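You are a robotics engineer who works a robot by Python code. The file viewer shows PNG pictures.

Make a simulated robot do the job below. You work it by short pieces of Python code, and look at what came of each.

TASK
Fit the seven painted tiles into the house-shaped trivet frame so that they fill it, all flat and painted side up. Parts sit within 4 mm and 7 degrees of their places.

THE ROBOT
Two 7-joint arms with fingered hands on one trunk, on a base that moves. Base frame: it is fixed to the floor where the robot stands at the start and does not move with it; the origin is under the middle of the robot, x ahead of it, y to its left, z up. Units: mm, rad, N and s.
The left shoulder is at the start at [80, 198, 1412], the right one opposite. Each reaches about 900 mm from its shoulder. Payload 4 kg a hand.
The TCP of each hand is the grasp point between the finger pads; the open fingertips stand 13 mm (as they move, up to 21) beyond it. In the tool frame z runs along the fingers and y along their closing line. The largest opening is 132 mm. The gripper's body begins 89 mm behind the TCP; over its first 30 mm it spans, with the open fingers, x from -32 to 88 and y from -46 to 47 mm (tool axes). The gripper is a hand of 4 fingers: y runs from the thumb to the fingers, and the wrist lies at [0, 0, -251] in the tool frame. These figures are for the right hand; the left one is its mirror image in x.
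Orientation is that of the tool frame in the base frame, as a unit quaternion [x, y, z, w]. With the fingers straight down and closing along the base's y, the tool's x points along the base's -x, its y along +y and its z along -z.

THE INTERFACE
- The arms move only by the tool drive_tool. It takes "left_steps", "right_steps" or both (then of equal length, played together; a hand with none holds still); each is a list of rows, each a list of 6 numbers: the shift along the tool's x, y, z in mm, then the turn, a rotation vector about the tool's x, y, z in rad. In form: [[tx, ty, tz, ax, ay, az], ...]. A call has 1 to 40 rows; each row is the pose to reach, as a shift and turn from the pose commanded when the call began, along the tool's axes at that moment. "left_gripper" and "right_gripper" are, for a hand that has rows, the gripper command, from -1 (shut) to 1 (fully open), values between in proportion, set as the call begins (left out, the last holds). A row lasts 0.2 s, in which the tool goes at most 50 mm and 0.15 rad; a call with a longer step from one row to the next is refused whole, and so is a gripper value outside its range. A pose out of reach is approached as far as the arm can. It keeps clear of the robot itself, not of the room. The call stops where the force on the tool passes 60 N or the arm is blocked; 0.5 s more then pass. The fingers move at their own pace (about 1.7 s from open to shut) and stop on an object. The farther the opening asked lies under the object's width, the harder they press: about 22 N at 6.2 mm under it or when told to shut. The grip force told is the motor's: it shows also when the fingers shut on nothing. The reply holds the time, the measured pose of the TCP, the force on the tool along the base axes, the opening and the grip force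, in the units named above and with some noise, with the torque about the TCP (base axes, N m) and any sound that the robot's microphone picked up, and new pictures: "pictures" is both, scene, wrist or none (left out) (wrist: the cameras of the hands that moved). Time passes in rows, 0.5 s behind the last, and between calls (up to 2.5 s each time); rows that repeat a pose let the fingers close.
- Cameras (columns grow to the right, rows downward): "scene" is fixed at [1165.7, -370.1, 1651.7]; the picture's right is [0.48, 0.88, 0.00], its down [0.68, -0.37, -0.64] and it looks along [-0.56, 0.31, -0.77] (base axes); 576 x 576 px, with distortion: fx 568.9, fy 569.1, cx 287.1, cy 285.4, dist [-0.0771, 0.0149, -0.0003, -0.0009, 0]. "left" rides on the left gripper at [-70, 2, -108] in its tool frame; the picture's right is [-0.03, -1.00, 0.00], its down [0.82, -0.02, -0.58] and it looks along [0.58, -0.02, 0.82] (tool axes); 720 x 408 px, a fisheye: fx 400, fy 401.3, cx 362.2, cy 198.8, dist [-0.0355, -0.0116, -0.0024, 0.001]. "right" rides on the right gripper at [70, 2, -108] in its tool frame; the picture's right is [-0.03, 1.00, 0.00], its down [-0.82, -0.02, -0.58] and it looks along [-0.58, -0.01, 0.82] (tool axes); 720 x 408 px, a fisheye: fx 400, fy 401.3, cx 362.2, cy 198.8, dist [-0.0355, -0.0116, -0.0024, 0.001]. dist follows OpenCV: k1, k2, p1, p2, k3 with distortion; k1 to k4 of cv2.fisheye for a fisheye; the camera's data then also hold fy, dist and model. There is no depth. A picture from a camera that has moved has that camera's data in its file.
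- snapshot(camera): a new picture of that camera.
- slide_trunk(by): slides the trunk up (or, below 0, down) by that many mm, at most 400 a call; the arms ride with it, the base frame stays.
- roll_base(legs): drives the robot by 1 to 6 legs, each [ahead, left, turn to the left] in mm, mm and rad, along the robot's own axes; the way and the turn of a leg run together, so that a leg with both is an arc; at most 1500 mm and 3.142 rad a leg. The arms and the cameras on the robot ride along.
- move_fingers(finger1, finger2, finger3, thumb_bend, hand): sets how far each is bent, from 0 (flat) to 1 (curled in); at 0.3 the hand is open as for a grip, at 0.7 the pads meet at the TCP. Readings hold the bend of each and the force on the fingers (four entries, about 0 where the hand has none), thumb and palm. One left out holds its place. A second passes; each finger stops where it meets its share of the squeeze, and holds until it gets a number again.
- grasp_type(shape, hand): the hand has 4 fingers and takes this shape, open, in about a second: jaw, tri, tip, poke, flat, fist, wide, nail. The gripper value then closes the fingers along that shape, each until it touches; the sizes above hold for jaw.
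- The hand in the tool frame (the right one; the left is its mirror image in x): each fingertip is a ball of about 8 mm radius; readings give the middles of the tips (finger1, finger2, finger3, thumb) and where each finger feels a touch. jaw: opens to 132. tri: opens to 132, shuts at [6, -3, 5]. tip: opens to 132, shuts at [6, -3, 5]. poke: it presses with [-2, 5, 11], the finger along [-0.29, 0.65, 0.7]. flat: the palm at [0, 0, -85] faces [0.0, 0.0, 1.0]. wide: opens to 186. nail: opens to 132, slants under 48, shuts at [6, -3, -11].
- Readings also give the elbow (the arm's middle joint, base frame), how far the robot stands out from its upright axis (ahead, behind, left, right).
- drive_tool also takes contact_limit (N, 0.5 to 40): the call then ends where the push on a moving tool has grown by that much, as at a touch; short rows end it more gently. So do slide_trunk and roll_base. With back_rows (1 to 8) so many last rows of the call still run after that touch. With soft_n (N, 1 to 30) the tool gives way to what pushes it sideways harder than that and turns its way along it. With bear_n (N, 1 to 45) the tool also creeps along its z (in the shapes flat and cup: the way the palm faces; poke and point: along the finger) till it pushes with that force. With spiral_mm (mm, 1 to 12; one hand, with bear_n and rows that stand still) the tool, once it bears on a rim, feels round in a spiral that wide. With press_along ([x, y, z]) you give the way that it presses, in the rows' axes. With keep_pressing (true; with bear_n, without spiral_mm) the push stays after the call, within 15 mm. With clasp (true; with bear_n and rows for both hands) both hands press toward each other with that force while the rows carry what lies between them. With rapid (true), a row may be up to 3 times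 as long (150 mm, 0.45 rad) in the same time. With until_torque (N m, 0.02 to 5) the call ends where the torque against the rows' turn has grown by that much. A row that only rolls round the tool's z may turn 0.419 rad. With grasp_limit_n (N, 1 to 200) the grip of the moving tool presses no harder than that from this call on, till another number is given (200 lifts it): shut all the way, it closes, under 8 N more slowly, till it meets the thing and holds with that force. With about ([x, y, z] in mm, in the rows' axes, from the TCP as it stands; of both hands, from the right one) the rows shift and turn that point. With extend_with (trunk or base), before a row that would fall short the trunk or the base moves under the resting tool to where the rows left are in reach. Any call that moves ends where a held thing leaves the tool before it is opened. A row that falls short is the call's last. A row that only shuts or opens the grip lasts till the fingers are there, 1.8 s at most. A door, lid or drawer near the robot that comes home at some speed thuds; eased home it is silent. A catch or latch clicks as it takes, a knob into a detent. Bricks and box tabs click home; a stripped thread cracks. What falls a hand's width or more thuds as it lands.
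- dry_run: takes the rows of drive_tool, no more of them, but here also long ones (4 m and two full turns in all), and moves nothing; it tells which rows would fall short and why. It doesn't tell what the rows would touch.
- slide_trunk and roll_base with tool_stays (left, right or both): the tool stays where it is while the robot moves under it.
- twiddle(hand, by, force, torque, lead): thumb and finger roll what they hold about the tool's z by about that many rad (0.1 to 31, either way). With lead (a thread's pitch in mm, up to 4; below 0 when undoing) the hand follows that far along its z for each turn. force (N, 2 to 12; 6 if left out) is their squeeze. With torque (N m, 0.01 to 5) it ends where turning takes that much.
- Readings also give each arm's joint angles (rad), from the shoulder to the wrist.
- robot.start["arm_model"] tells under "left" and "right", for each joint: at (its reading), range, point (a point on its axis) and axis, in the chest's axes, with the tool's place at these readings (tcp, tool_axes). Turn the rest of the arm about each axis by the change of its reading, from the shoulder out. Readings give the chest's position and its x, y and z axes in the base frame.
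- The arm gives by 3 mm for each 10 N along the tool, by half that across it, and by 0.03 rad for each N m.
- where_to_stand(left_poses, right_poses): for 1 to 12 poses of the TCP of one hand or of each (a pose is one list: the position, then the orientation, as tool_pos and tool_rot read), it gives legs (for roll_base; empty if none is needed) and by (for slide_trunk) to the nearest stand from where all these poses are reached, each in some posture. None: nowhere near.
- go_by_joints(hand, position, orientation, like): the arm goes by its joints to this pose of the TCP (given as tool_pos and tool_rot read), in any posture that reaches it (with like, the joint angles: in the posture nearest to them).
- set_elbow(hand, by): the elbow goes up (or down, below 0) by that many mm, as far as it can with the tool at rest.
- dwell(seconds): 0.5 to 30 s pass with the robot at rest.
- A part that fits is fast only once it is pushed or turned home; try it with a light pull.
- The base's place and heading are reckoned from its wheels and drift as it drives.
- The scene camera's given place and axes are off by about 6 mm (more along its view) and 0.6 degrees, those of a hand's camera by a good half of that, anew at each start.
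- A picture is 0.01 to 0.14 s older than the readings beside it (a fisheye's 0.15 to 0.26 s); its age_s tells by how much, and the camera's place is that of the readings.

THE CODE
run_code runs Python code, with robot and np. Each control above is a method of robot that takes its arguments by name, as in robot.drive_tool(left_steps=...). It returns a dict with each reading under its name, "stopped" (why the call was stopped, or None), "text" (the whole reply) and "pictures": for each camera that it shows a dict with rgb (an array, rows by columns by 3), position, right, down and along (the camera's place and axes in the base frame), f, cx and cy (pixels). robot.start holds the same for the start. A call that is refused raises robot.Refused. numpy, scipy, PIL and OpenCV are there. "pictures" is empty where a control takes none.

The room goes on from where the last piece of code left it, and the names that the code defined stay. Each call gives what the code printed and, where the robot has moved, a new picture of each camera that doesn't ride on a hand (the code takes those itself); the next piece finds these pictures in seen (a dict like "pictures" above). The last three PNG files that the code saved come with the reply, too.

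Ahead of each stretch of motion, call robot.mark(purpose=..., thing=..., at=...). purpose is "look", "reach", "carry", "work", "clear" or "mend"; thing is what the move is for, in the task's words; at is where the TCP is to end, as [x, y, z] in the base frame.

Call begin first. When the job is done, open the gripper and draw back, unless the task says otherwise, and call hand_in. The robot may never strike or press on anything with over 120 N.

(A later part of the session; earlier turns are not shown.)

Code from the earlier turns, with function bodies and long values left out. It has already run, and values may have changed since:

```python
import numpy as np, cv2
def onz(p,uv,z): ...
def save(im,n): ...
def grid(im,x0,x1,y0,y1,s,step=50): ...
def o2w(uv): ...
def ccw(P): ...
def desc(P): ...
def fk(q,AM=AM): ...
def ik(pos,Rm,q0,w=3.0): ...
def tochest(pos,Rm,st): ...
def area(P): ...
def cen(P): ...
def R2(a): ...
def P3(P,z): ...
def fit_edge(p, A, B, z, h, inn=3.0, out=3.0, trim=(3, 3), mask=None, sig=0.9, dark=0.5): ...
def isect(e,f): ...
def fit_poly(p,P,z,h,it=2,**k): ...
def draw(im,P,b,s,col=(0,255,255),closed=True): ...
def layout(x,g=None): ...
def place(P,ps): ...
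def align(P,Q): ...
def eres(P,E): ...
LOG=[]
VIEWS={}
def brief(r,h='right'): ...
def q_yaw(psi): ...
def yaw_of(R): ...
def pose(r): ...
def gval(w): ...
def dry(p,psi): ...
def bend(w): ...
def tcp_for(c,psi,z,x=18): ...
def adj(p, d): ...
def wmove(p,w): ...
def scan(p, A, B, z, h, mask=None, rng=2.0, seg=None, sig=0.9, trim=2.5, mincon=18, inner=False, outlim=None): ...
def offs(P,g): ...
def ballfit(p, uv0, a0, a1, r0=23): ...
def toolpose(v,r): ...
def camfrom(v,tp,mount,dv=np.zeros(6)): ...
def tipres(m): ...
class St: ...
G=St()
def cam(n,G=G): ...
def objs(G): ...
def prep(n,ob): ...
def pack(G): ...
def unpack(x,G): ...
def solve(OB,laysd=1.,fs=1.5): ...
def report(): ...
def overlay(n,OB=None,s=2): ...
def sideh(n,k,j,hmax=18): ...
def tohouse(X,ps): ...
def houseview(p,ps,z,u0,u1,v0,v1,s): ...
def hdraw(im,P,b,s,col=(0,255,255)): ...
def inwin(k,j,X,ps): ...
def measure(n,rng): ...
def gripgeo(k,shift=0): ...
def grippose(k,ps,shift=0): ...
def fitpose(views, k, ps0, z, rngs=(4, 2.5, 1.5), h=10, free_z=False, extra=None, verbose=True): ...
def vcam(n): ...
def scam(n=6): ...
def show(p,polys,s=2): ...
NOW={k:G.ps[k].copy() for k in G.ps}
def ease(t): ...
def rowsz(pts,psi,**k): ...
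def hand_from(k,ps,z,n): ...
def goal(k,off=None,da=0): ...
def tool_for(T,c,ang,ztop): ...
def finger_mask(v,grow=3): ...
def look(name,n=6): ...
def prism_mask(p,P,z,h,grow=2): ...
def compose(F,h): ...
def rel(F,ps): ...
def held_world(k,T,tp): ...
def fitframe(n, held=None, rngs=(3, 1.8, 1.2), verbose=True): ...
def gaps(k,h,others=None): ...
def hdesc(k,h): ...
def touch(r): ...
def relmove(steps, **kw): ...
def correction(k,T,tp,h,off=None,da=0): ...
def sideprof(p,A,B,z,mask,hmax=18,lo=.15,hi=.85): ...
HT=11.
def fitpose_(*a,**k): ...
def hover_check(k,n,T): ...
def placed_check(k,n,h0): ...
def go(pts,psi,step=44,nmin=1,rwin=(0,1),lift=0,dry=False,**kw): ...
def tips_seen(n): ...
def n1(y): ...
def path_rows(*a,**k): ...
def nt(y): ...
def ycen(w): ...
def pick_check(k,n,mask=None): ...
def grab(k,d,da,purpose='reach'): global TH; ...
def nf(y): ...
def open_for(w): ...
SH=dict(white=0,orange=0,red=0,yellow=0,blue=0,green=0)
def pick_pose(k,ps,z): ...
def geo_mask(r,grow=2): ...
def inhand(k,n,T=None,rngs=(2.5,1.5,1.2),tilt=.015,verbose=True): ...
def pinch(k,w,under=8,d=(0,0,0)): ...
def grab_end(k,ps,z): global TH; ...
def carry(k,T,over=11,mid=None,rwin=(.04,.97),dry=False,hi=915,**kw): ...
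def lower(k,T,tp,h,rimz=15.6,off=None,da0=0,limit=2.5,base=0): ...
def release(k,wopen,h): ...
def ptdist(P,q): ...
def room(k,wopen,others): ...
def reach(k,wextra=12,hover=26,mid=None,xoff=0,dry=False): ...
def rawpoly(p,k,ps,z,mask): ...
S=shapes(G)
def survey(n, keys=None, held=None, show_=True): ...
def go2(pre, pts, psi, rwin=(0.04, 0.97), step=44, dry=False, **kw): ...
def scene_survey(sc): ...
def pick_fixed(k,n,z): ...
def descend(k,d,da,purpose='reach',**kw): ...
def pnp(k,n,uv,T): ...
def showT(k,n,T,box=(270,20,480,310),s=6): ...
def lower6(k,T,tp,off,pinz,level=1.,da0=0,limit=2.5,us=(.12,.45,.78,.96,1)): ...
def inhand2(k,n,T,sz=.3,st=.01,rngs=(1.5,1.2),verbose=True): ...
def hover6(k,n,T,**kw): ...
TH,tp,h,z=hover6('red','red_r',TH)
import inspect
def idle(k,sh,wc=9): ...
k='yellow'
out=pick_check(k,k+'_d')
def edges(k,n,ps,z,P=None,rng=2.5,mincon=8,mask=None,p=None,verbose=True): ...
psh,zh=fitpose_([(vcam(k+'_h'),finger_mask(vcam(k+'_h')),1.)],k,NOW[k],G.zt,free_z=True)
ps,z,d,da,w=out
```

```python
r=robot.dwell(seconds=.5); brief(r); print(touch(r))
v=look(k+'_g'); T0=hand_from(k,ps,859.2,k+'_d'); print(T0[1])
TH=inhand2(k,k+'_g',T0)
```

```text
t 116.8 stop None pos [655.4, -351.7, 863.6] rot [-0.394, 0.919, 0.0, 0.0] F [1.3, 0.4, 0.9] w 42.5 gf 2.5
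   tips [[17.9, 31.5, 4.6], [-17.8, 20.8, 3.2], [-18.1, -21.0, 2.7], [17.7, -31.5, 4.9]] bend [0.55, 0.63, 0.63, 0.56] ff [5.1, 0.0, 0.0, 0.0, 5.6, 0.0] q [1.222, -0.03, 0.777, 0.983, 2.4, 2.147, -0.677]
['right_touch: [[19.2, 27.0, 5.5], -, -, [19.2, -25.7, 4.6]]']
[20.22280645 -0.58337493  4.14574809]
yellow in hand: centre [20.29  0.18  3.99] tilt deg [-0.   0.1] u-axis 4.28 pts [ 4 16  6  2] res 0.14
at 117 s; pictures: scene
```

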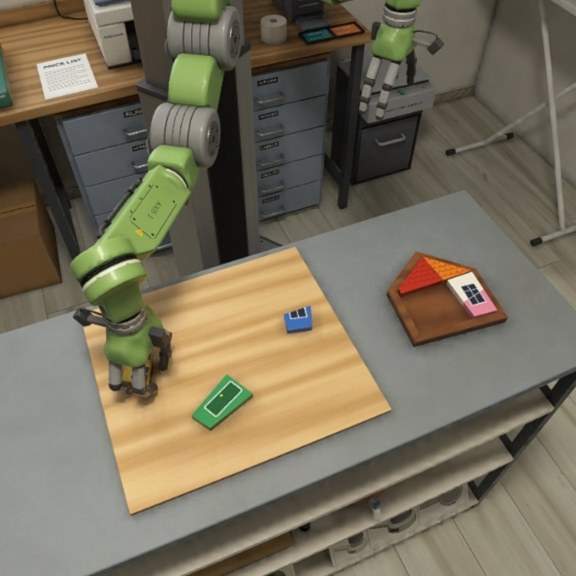

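```python
import re
for i,r_ in enumerate(LOG):
    t=r_['text']
    g=lambda key:[x for x in t.split('\n') if key in x]
    try:
        ff=r_.get('right_finger_force') or r_.get('right_finger_forces')
    except: ff=None
    if i==0: print([x for x in r_.keys()])
import io,contextlib
for i,r_ in enumerate(LOG):
    s=io.StringIO()
    with contextlib.redirect_stdout(s):
        try: brief(r_)
        except Exception as e: print('x')
    s=s.getvalue().replace('\n',' ')
    m=re.search(r't (\S+).*pos (\[.*?\]).* w (\S+) gf (\S+).*ff (\[.*?\])',s)
    if m: print(i,m.groups(),touch(r_))
```

```text
, '[0.1, 0.0, 0.0, 0.0, 0.1, 0.1]') []
134808409 ('29.8', '[695.3, -81.2, 920.3]', '60.6', '0.0', '[0.0, 0.0, 0.0, 0.1, 0.0, 0.0]') []
134808410 ('31.7', '[706.4, -134.5, 890.1]', '60.9', '0.1', '[0.0, 0.0, 0.1, 0.0, 0.0, 0.0]') []
134808411 ('32.7', '[705.3, -133.9, 864.4]', '60.2', '0.0', '[0.0, 0.0, 0.0, 0.0, 0.0, 0.0]') []
134808412 ('34.0', '[705.3, -133.7, 864.9]', '39.3', '4.6', '[4.1, 0.0, 0.0, 0.1, 4.4, 0.0]') ['right_touch: [[16.7, 14.3, 6.3], -, -, [17.5, -27.8, 3.0]]']
134808413 ('35.9', '[707.9, -165.6, 865.0]', '38.3', '5.7', '[5.3, 0.1, 0.0, 0.1, 5.5, 0.1]') ['right_touch: [[16.7, 16.9, 6.7], -, -, [16.7, -24.7, 2.8]]']
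134808414 ('37.2', '[707.9, -165.2, 864.8]', '106.2', '0.0', '[0.0, 0.0, 0.0, 0.0, 0.0, 0.0]') []
134808415 ('39.3', '[679.6, -144.2, 883.8]', '187.0', '0.1', '[0.1, 0.0, 0.0, 0.0, 0.1, 0.0]') []
134808416 ('40.6', '[679.7, -144.2, 883.8]', '187.0', '0.1', '[0.0, 0.1, 0.1, 0.1, 0.1, 0.0]') []
134808417 ('41.5', '[679.7, -144.2, 883.8]', '131.9', '0.0', '[0.0, 0.0, 0.0, 0.1, 0.0, 0.1]') []
134808418 ('47.2', '[792.2, -405.3, 890.8]', '64.1', '0.1', '[0.1, 0.0, 0.0, 0.0, 0.0, 0.0]') []
134808419 ('48.3', '[791.7, -406.5, 864.2]', '64.1', '0.1', '[0.1, 0.0, 0.1, 0.1, 0.1, 0.0]') []
134808420 ('50.2', '[791.3, -407.0, 864.2]', '45.0', '0.1', '[0.0, 2.4, 2.8, 0.0, 0.0, 0.0]') ['right_touch: [-, [-18.0, 25.4, 6.2], [-18.5, -25.5, 6.1], -]']
134808421 ('55.9', '[737.3, 224.6, 883.3]', '37.9', '0.0', '[0.1, 21.3, 21.4, 0.1, 0.0, 0.0]') ['right_touch: [-, [-17.5, 26.4, 5.7], [-18.1, -25.9, 6.2], -]']
134808422 ('57.1', '[735.8, 223.3, 873.2]', '37.9', '0.1', '[0.0, 22.5, 21.6, 0.0, 0.0, 0.0]') ['right_touch: [-, [-17.8, 26.0, 6.4], [-18.0, -26.5, 5.9], -]']
134808423 ('58.0', '[737.0, 224.1, 874.0]', '37.9', '0.0', '[0.0, 23.0, 22.5, 0.1, 0.1, 0.1]') ['right_touch: [-, [-18.0, 25.7, 6.0], [-18.1, -25.7, 5.3], -]']
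134808424 ('61.6', '[737.1, 224.0, 874.1]', '58.9', '0.1', '[0.0, 0.1, 0.0, 0.0, 0.0, 0.1]') []
134808425 ('66.8', '[565.6, -362.5, 886.9]', '59.0', '0.1', '[0.1, 0.0, 0.0, 0.0, 0.1, 0.0]') []
134808426 ('68.4', '[561.7, -355.5, 863.2]', '41.4', '0.0', '[0.1, 0.0, 0.0, 0.1, 0.0, 0.1]') []
134808427 ('70.5', '[561.6, -356.1, 864.3]', '24.8', '0.0', '[0.0, 3.5, 4.2, 0.0, 0.0, 0.0]') ['right_touch: [-, [-21.1, 17.8, 6.4], [-19.7, -18.0, 5.8], -]']
134808428 ('75.8', '[685.4, 204.2, 881.8]', '25.2', '0.1', '[0.1, 13.1, 13.2, 0.0, 0.0, 0.0]') ['right_touch: [-, [-20.5, 17.1, 5.5], [-20.4, -17.8, 5.4], -]']
134808429 ('77.1', '[685.4, 200.6, 874.7]', '25.2', '0.0', '[0.0, 14.9, 14.8, 0.1, 0.0, 0.0]') ['right_touch: [-, [-19.9, 17.4, 6.6], [-19.2, -17.4, 6.4], -]']
134808430 ('79.0', '[687.7, 199.2, 872.3]', '25.2', '0.0', '[0.0, 19.2, 16.9, 0.1, 0.1, 0.0]') ['right_touch: [-, [-20.1, 17.7, 5.7], [-20.5, -17.3, 5.3], -]']
134808431 ('80.5', '[686.9, 199.5, 872.4]', '41.0', '0.1', '[0.1, 4.5, 4.4, 0.0, 0.0, 0.0]') ['right_touch: [-, [-20.2, 16.5, 3.3], [-20.3, -18.4, 2.9], -]']
134808432 ('81.1', '[686.8, 199.5, 872.4]', '41.0', '0.0', '[0.0, 1.1, 0.8, 0.0, 0.0, 0.0]') ['right_touch: [-, [-21.5, 17.1, 4.7], [-21.9, -17.9, 3.4], -]']
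134808433 ('82.2', '[687.0, 198.9, 873.3]', '55.5', '0.1', '[0.0, 2.4, 0.1, 0.0, 0.0, 0.0]') ['right_touch: [-, [-20.1, 37.3, 13.9], -, -]']
134808434 ('84.9', '[686.1, 201.0, 872.5]', '29.9', '0.0', '[0.1, 2.3, 1.3, 0.0, 0.1, 0.1]') ['right_touch: [-, [-19.1, 20.7, 13.2], [-21.6, -17.0, 8.3], -]']
134808435 ('86.8', '[682.4, 202.3, 875.9]', '24.5', '0.1', '[0.0, 0.0, 3.2, 0.1, 0.0, 0.1]') ['right_touch: [-, -, [-20.5, -17.7, 10.9], -]']
134808436 ('89.2', '[705.2, 220.8, 869.0]', '65.4', '0.0', '[0.0, 0.0, 0.1, 0.1, 0.0, 0.0]') []
134808437 ('90.4', '[702.0, 222.7, 868.7]', '65.8', '0.1', '[0.0, 0.0, 0.7, 0.0, 0.1, 0.0]') ['right_touch: [-, -, [-13.4, -36.7, 5.2], -]']
134808438 ('91.5', '[699.9, 220.7, 869.2]', '65.7', '0.2', '[0.1, 0.0, 1.1, 0.0, 0.0, 0.1]') ['right_touch: [-, -, [-13.8, -34.8, 5.5], -]']
134808439 ('95.8', '[679.6, -142.9, 887.4]', '65.8', '0.1', '[0.1, 0.0, 0.1, 0.0, 0.0, 0.0]') []
134808440 ('97.2', '[684.3, -149.4, 863.6]', '57.5', '0.2', '[0.0, 0.1, 0.1, 0.1, 0.0, 0.1]') []
134808441 ('98.4', '[685.2, -149.2, 863.8]', '35.8', '0.1', '[2.9, 8.2, 8.6, 0.0, 2.2, 0.1]') ['right_touch: [[17.2, 12.8, 3.6], [-20.2, 22.8, 5.4], [-19.6, -24.0, 4.9], [16.7, -12.6, 3.9]]']
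134808442 ('104.2', '[700.9, 144.8, 884.9]', '39.4', '0.0', '[0.1, 11.1, 11.1, 0.1, 0.0, 0.0]') ['right_touch: [-, [-20.2, 22.9, 5.7], [-19.9, -24.1, 5.4], -]']
134808443 ('105.9', '[701.9, 143.8, 875.2]', '39.5', '0.1', '[0.1, 12.9, 13.0, 0.1, 0.1, 0.1]') ['right_touch: [-, [-19.8, 24.0, 5.5], [-20.6, -23.2, 5.2], -]']
134808444 ('107.2', '[701.7, 144.7, 873.0]', '39.5', '0.0', '[0.0, 15.1, 13.8, 0.0, 0.1, 0.1]') ['right_touch: [-, [-20.6, 23.9, 5.5], [-20.3, -22.7, 4.6], -]']
134808445 ('107.2', '[701.7, 144.7, 873.0]', '39.5', '0.0', '[0.0, 15.1, 13.8, 0.0, 0.1, 0.1]') ['right_touch: [-, [-20.6, 23.9, 5.5], [-20.3, -22.7, 4.6], -]']
134808446 ('109.1', '[702.1, 144.3, 872.9]', '64.9', '0.0', '[0.0, 0.0, 0.1, 0.0, 0.0, 0.0]') []
134808447 ('112.8', '[656.6, -349.4, 890.1]', '64.8', '0.1', '[0.0, 0.0, 0.0, 0.0, 0.1, 0.1]') []
134808448 ('114.4', '[655.7, -351.8, 863.5]', '64.8', '0.0', '[0.0, 0.1, 0.0, 0.0, 0.0, 0.0]') []
134808449 ('116.3', '[655.7, -351.8, 863.9]', '43.0', '5.1', '[3.8, 0.1, 0.1, 0.0, 3.6, 0.0]') ['right_touch: [[19.3, 27.2, 6.2], -, -, [18.8, -26.1, 6.6]]']
134808450 ('116.8', '[655.4, -351.7, 863.6]', '42.5', '2.5', '[5.1, 0.0, 0.0, 0.0, 5.6, 0.0]') ['right_touch: [[19.2, 27.0, 5.5], -, -, [19.2, -25.7, 4.6]]']
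134808451 ('2.4', '[530.6, 118.9, 1046.1]', '131.8', '0.1', '[0.0, 0.0, 0.0, 0.0, 0.0, 0.0]') []
134808452 ('3.6', '[529.5, 117.7, 996.0]', '131.8', '0.0', '[0.0, 0.1, 0.0, 0.0, 0.1, 0.1]') []
134808453 ('4.5', '[529.8, 117.7, 995.8]', '131.8', '0.0', '[0.0, 0.0, 0.0, 0.0, 0.1, 0.0]') []
134808454 ('5.8', '[557.4, 40.1, 980.3]', '72.4', '7.9', '[0.0, 0.0, 0.0, 0.1, 0.0, 0.0]') []
134808455 ('7.5', '[604.2, -36.0, 901.1]', '63.7', '0.0', '[0.1, 0.1, 0.1, 0.0, 0.0, 0.0]') []
134808456 ('8.8', '[604.7, -35.7, 901.0]', '64.8', '0.1', '[0.0, 0.0, 0.1, 0.0, 0.0, 0.1]') []
134808457 ('10.8', '[606.4, -40.0, 863.6]', '65.1', '0.0', '[0.0, 0.0, 0.0, 0.0, 0.0, 0.0]') []
134808458 ('12.4', '[575.2, -90.5, 865.3]', '65.1', '0.0', '[0.0, 0.1, 0.0, 0.0, 0.0, 0.0]') []
134808459 ('13.7', '[574.9, -90.4, 865.5]', '44.9', '3.4', '[3.8, 0.0, 0.0, 0.0, 3.8, 0.1]') ['right_touch: [[19.1, 25.9, 5.9], -, -, [18.9, -22.6, 5.3]]']
134808460 ('16.8', '[818.0, 209.9, 876.4]', '44.5', '4.2', '[4.1, 0.1, 0.0, 0.0, 4.0, 0.0]') ['right_touch: [[19.1, 26.0, 6.0], -, -, [19.1, -22.5, 6.4]]']
134808461 ('18.1', '[816.4, 211.1, 872.9]', '44.4', '3.4', '[3.6, 0.0, 0.0, 0.0, 4.0, 0.0]') ['right_touch: [[17.9, 27.0, 6.9], -, -, [19.3, -22.0, 6.6]]']
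134808462 ('19.3', '[816.3, 211.2, 872.9]', '44.4', '3.6', '[4.1, 0.1, 0.0, 0.0, 3.8, 0.0]') ['right_touch: [[17.9, 27.1, 7.9], -, -, [19.2, -22.4, 5.1]]']
134808463 ('20.6', '[816.4, 211.4, 872.8]', '56.8', '0.0', '[0.1, 0.0, 0.0, 0.0, 0.0, 0.1]') []
134808464 ('24.6', '[613.4, -229.1, 887.1]', '57.0', '0.0', '[0.0, 0.1, 0.1, 0.1, 0.0, 0.0]') []
134808465 ('25.7', '[608.9, -229.3, 864.0]', '57.0', '0.0', '[0.1, 0.0, 0.1, 0.1, 0.0, 0.0]') []
134808466 ('27.0', '[608.9, -229.3, 864.1]', '43.9', '2.8', '[2.9, 0.0, 0.0, 0.1, 2.7, 0.0]') ['right_touch: [[18.8, 26.1, 5.7], -, -, [18.7, -21.0, 4.8]]']
134808467 ('28.8', '[695.1, -82.8, 921.4]', '41.2', '0.0', '[0.1, 0.0, 0.0, 0.0, 0.1, 0.1]') []
134808468 ('29.8', '[695.3, -81.2, 920.3]', '60.6', '0.0', '[0.0, 0.0, 0.0, 0.1, 0.0, 0.0]') []
134808469 ('31.7', '[706.4, -134.5, 890.1]', '60.9', '0.1', '[0.0, 0.0, 0.1, 0.0, 0.0, 0.0]') []
134808470 ('32.7', '[705.3, -133.9, 864.4]', '60.2', '0.0', '[0.0, 0.0, 0.0, 0.0, 0.0, 0.0]') []
Traceback (most recent call last):
  File "code100", line 16, in <module>
    m=re.search(r't (\S+).*pos (\[.*?\]).* w (\S+) gf (\S+).*ff (\[.*?\])',s)
<run_path>.BrokenOff: this piece has run for an hour
at 117 s; pictures: none, as the robot has not moved
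```

```python
print(len(LOG))
first=LOG[0]; n0=next(i for i in range(1,400) if LOG[i] is first)
del LOG[n0:]
print(n0,len(LOG),LOG[-1]['text'][:400])
print(LOG[-1] is VIEWS['yellow_g'][1])
```

```text
134808531
59 59 time: 116.8
left_tool_pos: [367.9, 289.5, 1024.1]
left_tool_rot: [-0.259, 0.966, 0.0, 0.0]
left_contact_force: [-0.5, 0.3, -0.5]
left_mean force: [-0.31, 0.17, 0.03]
left_ft_torque: [-0.02, -0.03, 0.0]
left_width: 131.8
left_gripper_force: 0.1
left_shape: jaw
left_bend: [0.3, 0.3, 0.3, 0.3]
left_finger forces: [0.0, 0.0, 0.1, 0.0, 0.0, 0.1]
left_fingertips: [[-17.8, 73.9, 5.4], [18.4, 74.1, 5.0], 
True
at 117 s; pictures: none, as the robot has not moved
```

```python
r=carry(k,TH,mid=np.array([705,-110,915]),over=10.5)
v=look(k+'_p'); TH,tp,h,z=hover6(k,k+'_p',TH,sz=.5,st=.03)
```

```text
t 120.9 stop None pos [755.3, 121.4, 883.5] rot [0.135, 0.991, 0.001, 0.002] F [-0.1, 0.7, -0.6] w 43.2 gf 3.9
   tips [[17.2, 32.5, 5.8], [-17.6, 23.9, 5.4], [-17.4, -24.6, 4.4], [17.7, -31.5, 4.9]] bend [0.55, 0.6, 0.6, 0.56] ff [3.6, 0.0, 0.0, 0.1, 3.6, 0.0] q [0.122, 0.264, 0.384, 1.173, 2.309, 2.286, 1.412]
['right_touch: [[19.4, 26.3, 5.5], -, -, [18.9, -25.9, 5.0]]']
yellow in hand: centre [20.76 -0.13  3.85] tilt deg [1.2 0.2] u-axis 4.03 pts [ 5 16  6  2] res 0.08
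frame fit: shift [-0.09 -0.07 -0.02] rot deg [-0.05 -0.    0.19] {'i3': 13, 'o0': 23, 'o1': 22, 'o4': 14} res 0.05
yellow off [1.04 3.46] turn 0.17 gaps {'Lwall': 2.44, 'red': -1.79} bottom over rim 10.78 tilt [-1.3  0.5] pinch over rim 25.64
at 121 s; pictures: scene, a.png
```

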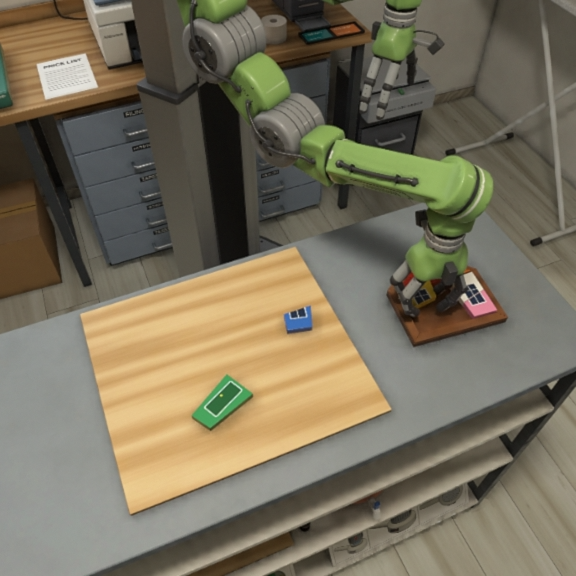

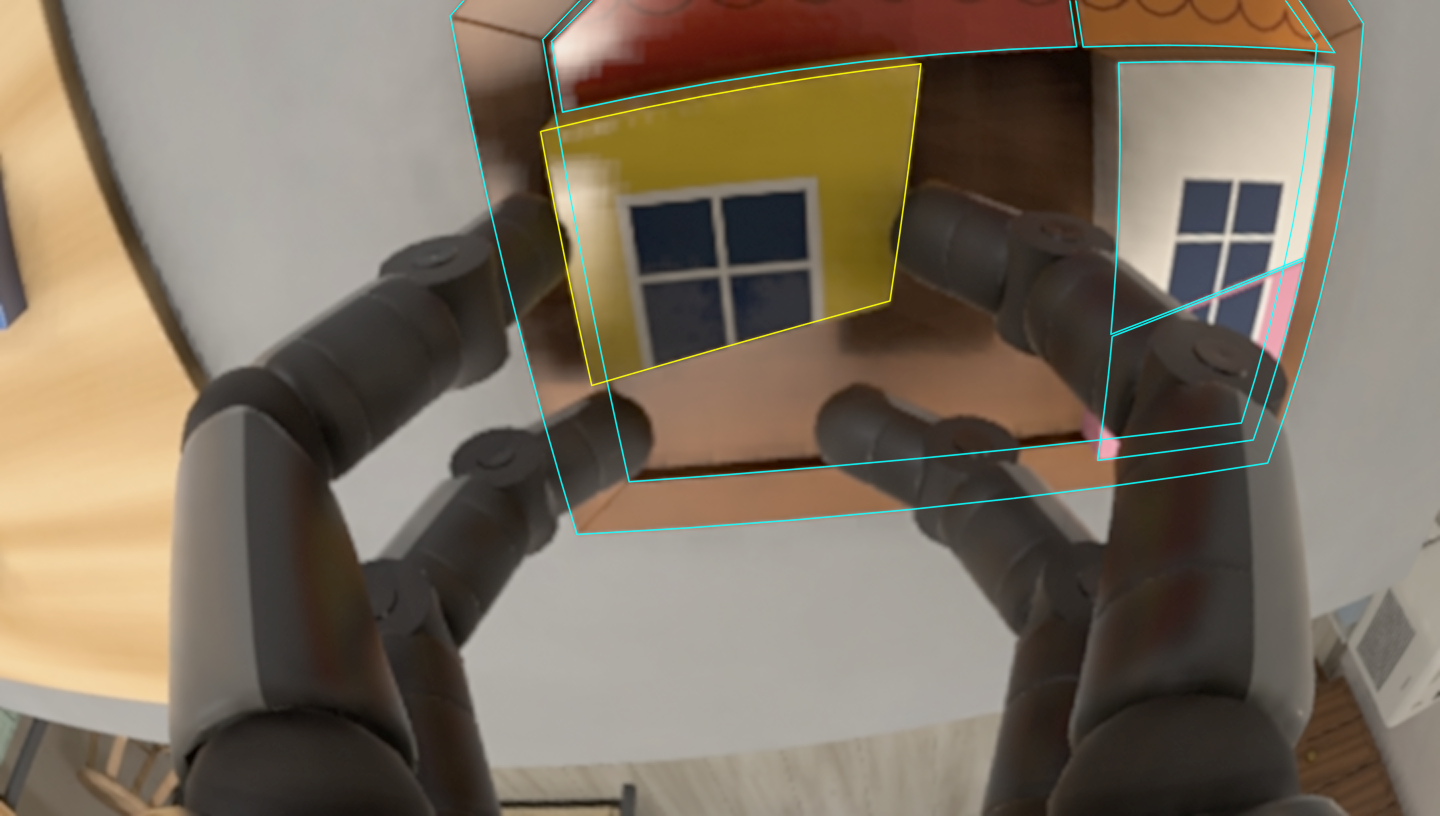

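```python
r=lower6(k,TH,tp,off=(-.4,.2),pinz=16.6,level=0.,us=(.08,.4,.75,.96,1,1))
v=look(k+'_q'); TH,tp,h,z=hover6(k,k+'_q',TH,sz=.5,st=.03)
```

```text
shift [ 2.89 -2.12 -9.04] turn deg [ 0.   -0.    0.17]
t 122.6 stop None pos [759.3, 119.1, 874.7] rot [0.137, 0.991, 0.0, 0.002] F [0.2, 0.4, -0.6] w 40.9 gf 1.5
   tips [[17.9, 32.0, 5.4], [-18.3, 19.8, 3.6], [-18.1, -19.7, 4.3], [18.4, -31.6, 6.2]] bend [0.55, 0.63, 0.63, 0.56] ff [5.5, 0.0, 0.0, 0.0, 5.6, 0.0] q [0.131, 0.279, 0.358, 1.157, 2.335, 2.244, 1.438]
['right_touch: [[18.9, 27.4, 6.3], -, -, [18.8, -26.3, 6.2]]']
yellow in hand: centre [20.77  0.2   3.77] tilt deg [ 2.3 -0.3] u-axis 3.96 pts [ 5 16  6  2] res 0.03
frame fit: shift [-1.55 -0.15  0.23] rot deg [-0.07 -0.03  0.02] {'i3': 13, 'o0': 22, 'o1': 28, 'o4': 16} res 0.04
yellow off [-0.32 -0.39] turn -0.45 gaps {'Lwall': 0.93, 'red': 2.28} bottom over rim 2.59 tilt [-2.5  0.4] pinch over rim 17.38
at 123 s; pictures: scene, a.png
```

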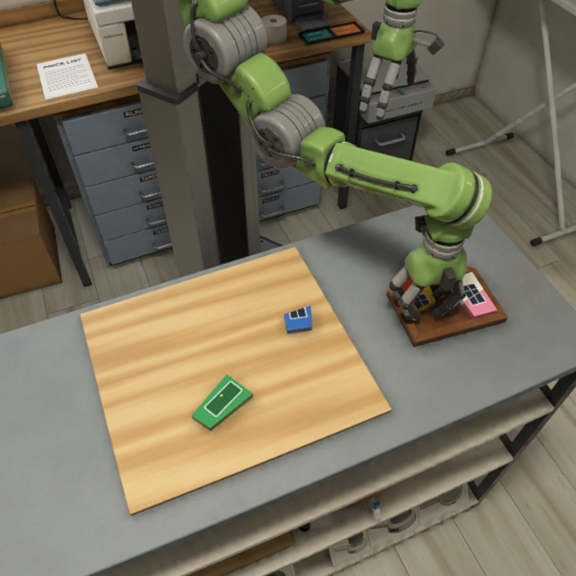

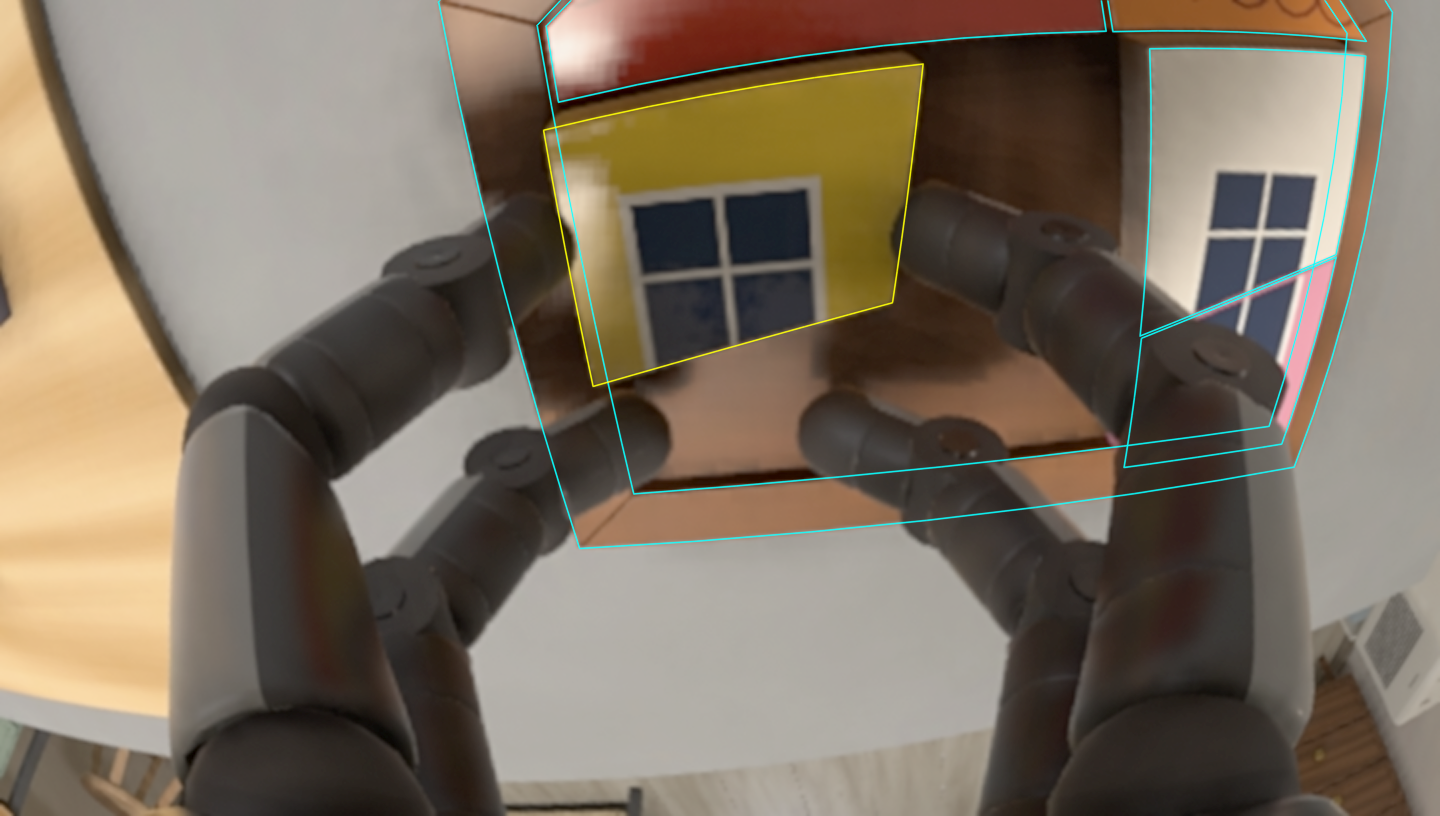

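```python
r=lower6(k,TH,tp,off=(-.2,.2),pinz=15.4,level=0.,us=(.3,.8,1,1))
v=look(k+'_r'); TH,tp,h,z=hover6(k,k+'_r',TH,sz=.5,st=.02)
```

```text
shift [-0.51  0.39 -1.98] turn deg [-0.   -0.   -0.45]
t 123.9 stop None pos [758.1, 121.1, 873.1] rot [0.133, 0.991, -0.001, 0.001] F [0.0, 1.2, -1.4] w 42.1 gf 2.0
   tips [[17.9, 32.0, 5.4], [-17.2, 23.0, 4.3], [-17.7, -24.6, 4.2], [18.3, -32.6, 6.0]] bend [0.55, 0.61, 0.61, 0.56] ff [3.8, 0.0, 0.0, 0.0, 3.8, 0.1] q [0.127, 0.279, 0.354, 1.157, 2.34, 2.238, 1.438]
['right_touch: [[18.4, 26.0, 6.0], -, -, [19.2, -26.2, 6.4]]']
yellow in hand: centre [20.68 -0.03  3.87] tilt deg [ 2.5 -0.4] u-axis 4.1 pts [ 5 16  6  2] res 0.03
frame fit: shift [-0.73 -1.07  0.07] rot deg [-0.06 -0.08  0.03] {'i3': 16, 'o0': 23, 'o1': 27, 'o4': 15} res 0.05
yellow off [-0.11  0.9 ] turn 0.21 gaps {'Lwall': 1.29, 'red': 0.65} bottom over rim 0.36 tilt [-2.7  0.5] pinch over rim 15.24
at 124 s; pictures: scene, a.png
```

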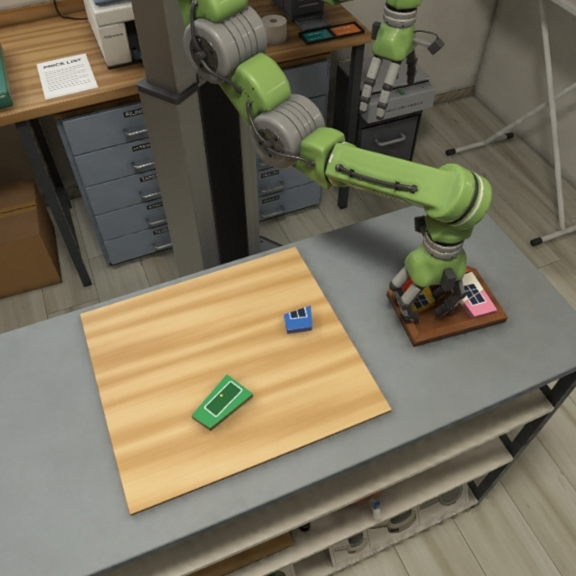

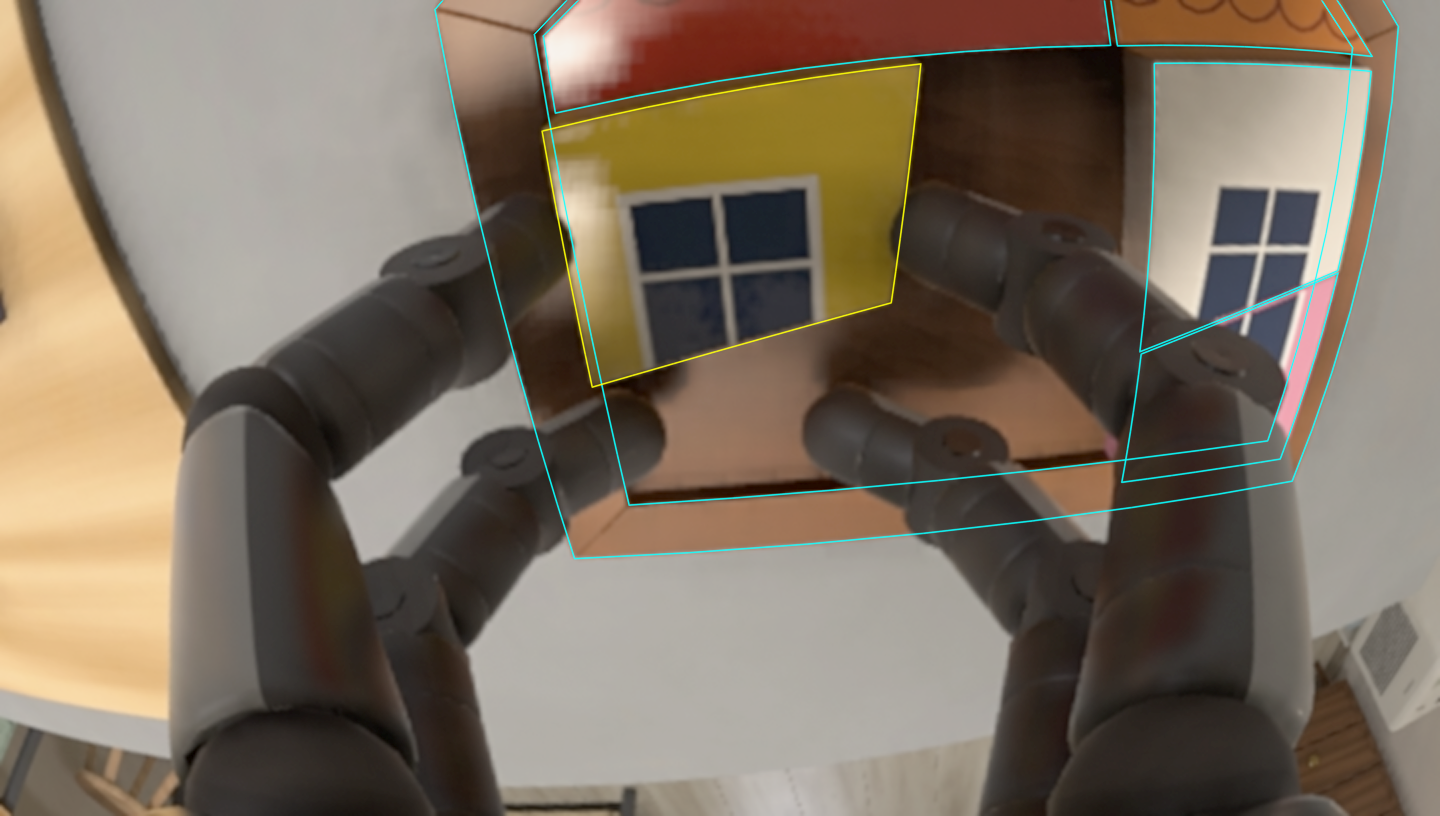

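```python
tp=release(k,63,h)
tp,zc=survey(k+'_s',keys=['yellow','white'])
```

```text
t 125.5 stop None pos [758.1, 121.1, 873.3] rot [0.133, 0.991, -0.001, 0.001] F [0.0, 0.3, -0.1] w 62.3 gf 0.1
   tips [[18.3, 38.5, 5.7], [-17.9, 38.8, 4.6], [-17.4, -38.9, 4.9], [18.8, -39.9, 5.4]] bend [0.51, 0.51, 0.51, 0.51] ff [0.0, 0.0, 0.0, 0.0, 0.0, 0.1] q [0.127, 0.279, 0.354, 1.157, 2.34, 2.238, 1.436]
[]
frame fit: shift [-0.51 -1.01 -0.  ] rot deg [-0.03 -0.05  0.08] {'i3': 18, 'i4': 9, 'o0': 27, 'o1': 23, 'o4': 19} res 0.06
yellow in hand: centre [20.12  0.1   7.83] tilt deg [ 0.3 -0.9] u-axis 4.18 pts [11 16 12  3] res 0.05
  free fit: yellow off [0.07 0.14] turn 0.33 gaps {'Lwall': 1.42, 'red': 1.36} top 7.54 tilt [-0.7 -0.6]
yellow off [0.17 0.14] turn 0.26 gaps {'Lwall': 1.54, 'red': 1.4}
frame fit: shift [-0.5  -1.02 -0.01] rot deg [-0.03 -0.05  0.08] {'i3': 18, 'i4': 8, 'o0': 27, 'o1': 23, 'o4': 19} res 0.06
tops {'yellow': np.float64(7.46), 'white': np.float64(7.8)} common 7.63
   yellow off [0.14 0.2 ] turn 0.32 gaps {'Lwall': 1.49, 'red': 1.31}
   white off [ 0.46 -1.6 ] turn 0.51 gaps {'Rwall': 0.85, 'Rroof': 2.66, 'pink': 0.64, 'orange': 2.54}
at 125 s; pictures: scene, a.png
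```

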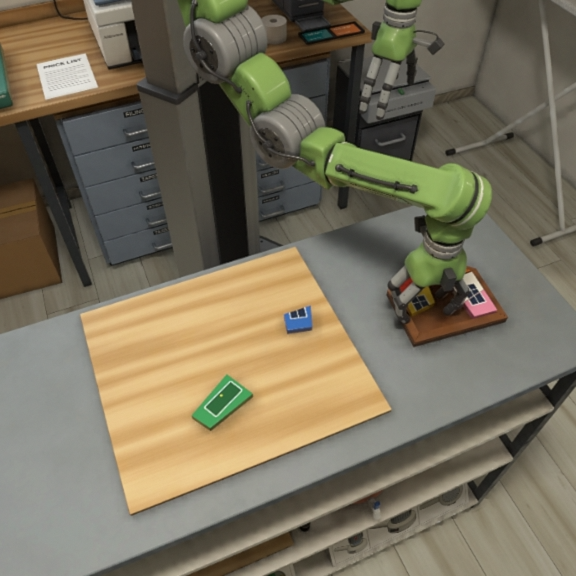

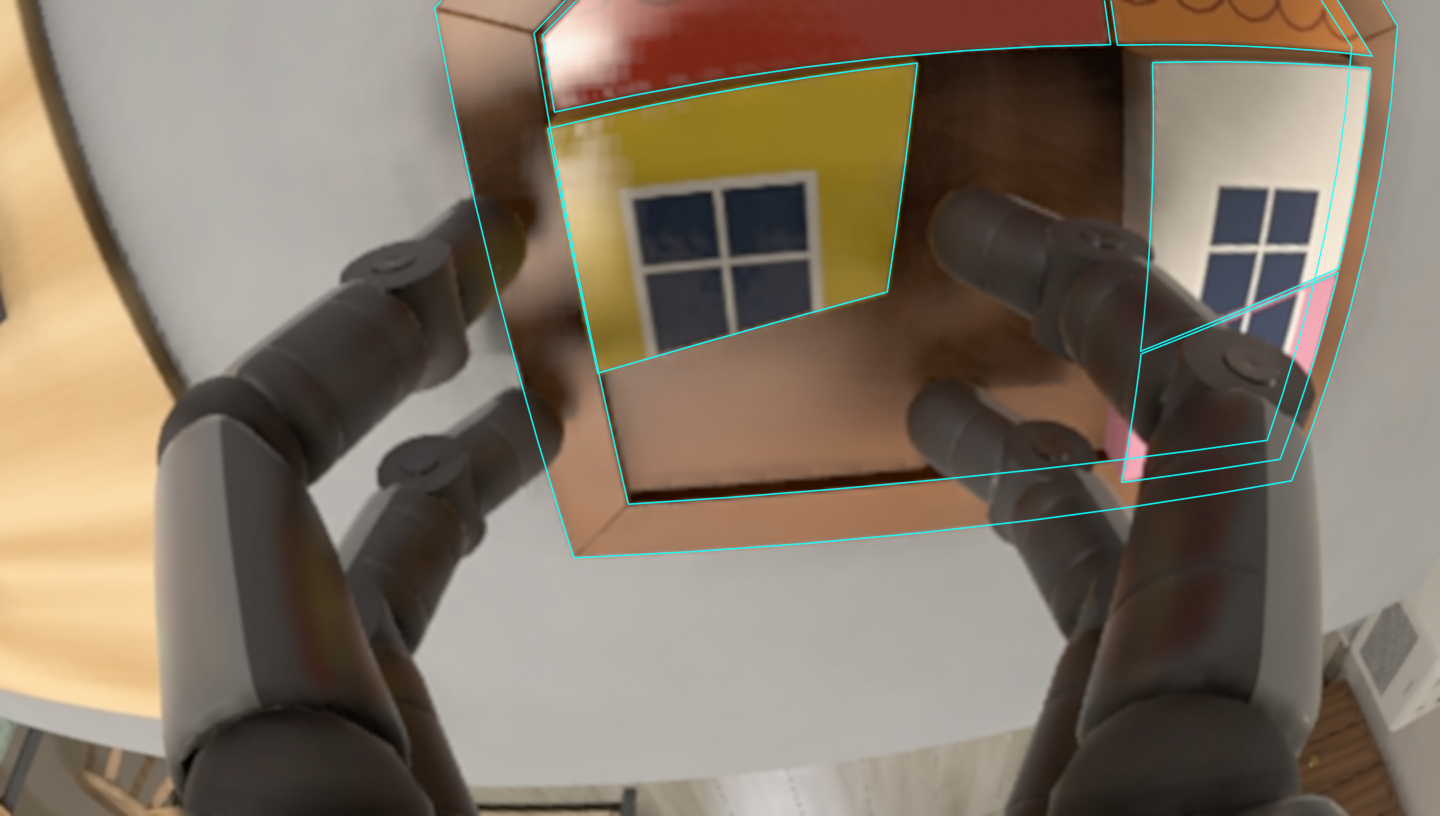

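```python
k='blue'; SH['blue']=0
reach(k,mid=np.array([728,15,905]),dry=True)
sc=scam(); room('blue',62,['green'])
```

```text
12 every row is in reach [[758.0, 121.0, 885.0], [757.0, 116.0, 899.0], [749.0, 91.0, 909.0], [738.0, 56.0, 913.0], [727.0, 20.0, 913.0], [715.0, -15.0, 912.0], [703.0, -51.0, 909.0], [695.0, -75.0, 903.0], [691.0, -86.0, 894.0], [690.0, -88.0, 890.0], [690.0, -88.0, 889.0], [690.0, -88.0, 889.0]]
18 1 {'green': np.float64(178.5)}
18 -1 {'green': np.float64(123.0)}
-18 1 {'green': np.float64(154.4)}
-18 -1 {'green': np.float64(97.7)}
at 125 s; pictures: scene, a.png
```

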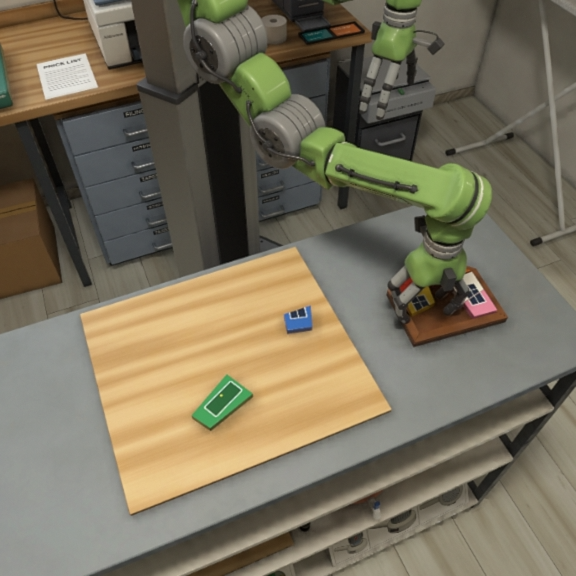

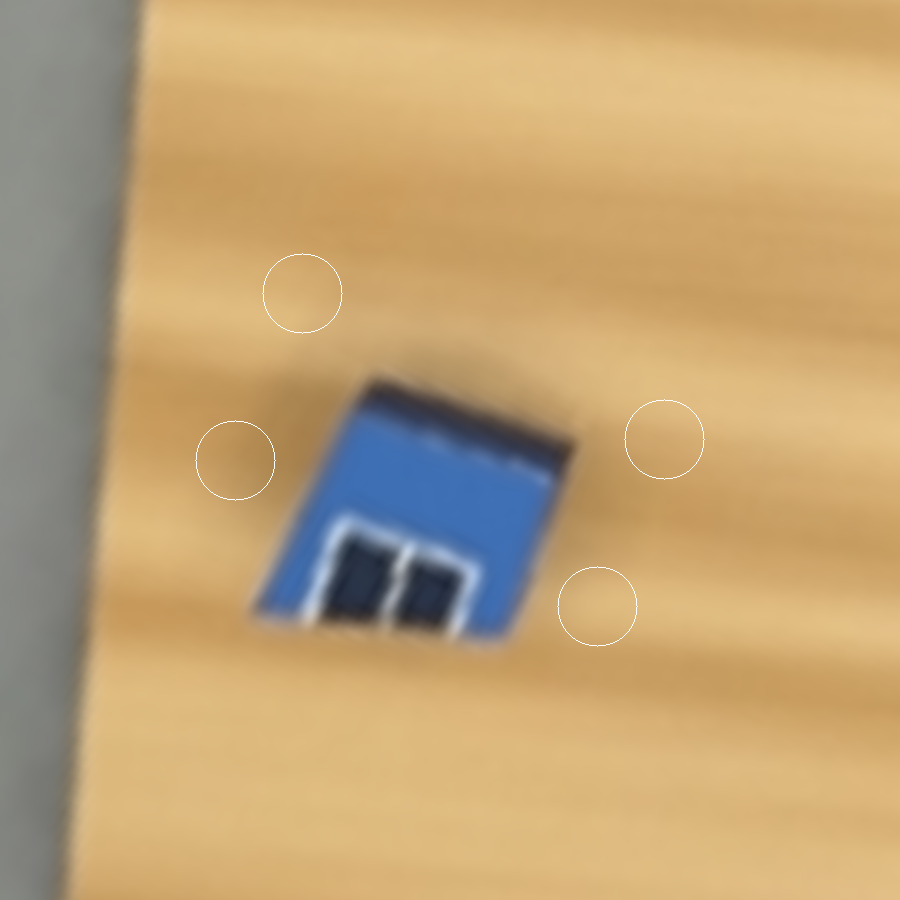

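```python
pts,psi,w=reach(k,mid=np.array([728,15,905]))
r=go(pts,psi,lift=12,rwin=(.04,.97))
v=look(k+'_h'); ps,z,d,da,w=pick_check(k,k+'_h')
_=edges(k,k+'_h',ps,z)
sc=scam(); scene_survey(sc)
```

```text
t 128.1 stop None pos [690.7, -89.5, 886.9] rot [0.187, 0.982, 0.003, 0.0] F [0.1, -1.3, -0.3] w 62.7 gf 0.0
   tips [[18.3, 38.5, 5.7], [-17.9, 38.8, 4.6], [-17.4, -38.9, 4.9], [18.8, -39.9, 5.4]] bend [0.51, 0.51, 0.51, 0.51] ff [0.0, 0.1, 0.1, 0.1, 0.1, 0.0] q [0.592, -0.168, 0.625, 1.459, 2.185, 2.473, 0.922]
expected [673.34 -80.2 ]
blue centre [672.14 -79.71] ang 72.25 z 860.42 pts [ 9 12 13  2] res 0.05
to go [ -2.49   1.58 -22.72] yaw -0.11 w 46.1
blue_h 0 [(4.2, 0.12), (7.5, 0.03), (10.8, 0.05), (14.1, -0.1), (17.4, -0.05), (20.7, -0.06), (24.0, -0.09), (27.3, 0.02), (30.7, 0.05)]
blue_h 1 [(4.1, -0.08), (7.3, 0.04), (10.5, 0.11), (13.7, 0.04), (16.9, 0.1), (20.1, -0.04), (23.3, 0.03), (26.5, -0.04), (29.7, -0.0), (32.9, -0.04), (36.1, 0.03), (39.3, 0.0)]
blue_h 2 [(4.1, -0.05), (7.2, -0.04), (10.4, -0.0), (13.6, 0.0), (16.7, 0.07), (19.9, 0.08), (23.0, 0.03), (26.2, 0.06), (29.4, 0.02), (32.5, -0.03), (35.7, -0.05), (38.8, -0.01), (42.0, 0.01)]
blue_h 3 [(10.1, -0.09), (13.2, -1.18), (16.3, -1.43), (19.3, -1.29), (22.4, -1.26), (28.5, -0.87), (37.7, -0.77), (40.7, -0.85), (46.8, -0.81)]
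  scene pink off [ 1.44 -1.22] turn 0.30 gaps {'bottom': 0.11, 'Rwall': -0.09, 'white': 1.1}
  scene white off [ 0.94 -2.1 ] turn 0.00 gaps {'Rwall': 0.51, 'Rroof': 2.78, 'pink': 0.29, 'orange': 3.34}
  scene orange off [1.98 0.33] turn 0.58 gaps {'Rwall': 0.38, 'Rroof': -0.5, 'Lroof': 3.2, 'white': 3.19, 'red': 0.46}
  scene red off [ 2.98 -0.22] turn 0.54 gaps {'Rroof': 0.71, 'Lroof': 3.04, 'Lwall': 4.57, 'orange': -0.3, 'yellow': 0.27}
  scene yellow off [0.16 0.13] turn -0.60 gaps {'Lwall': 1.34, 'red': 1.89}
at 128 s; pictures: scene, a.png, b.png
```

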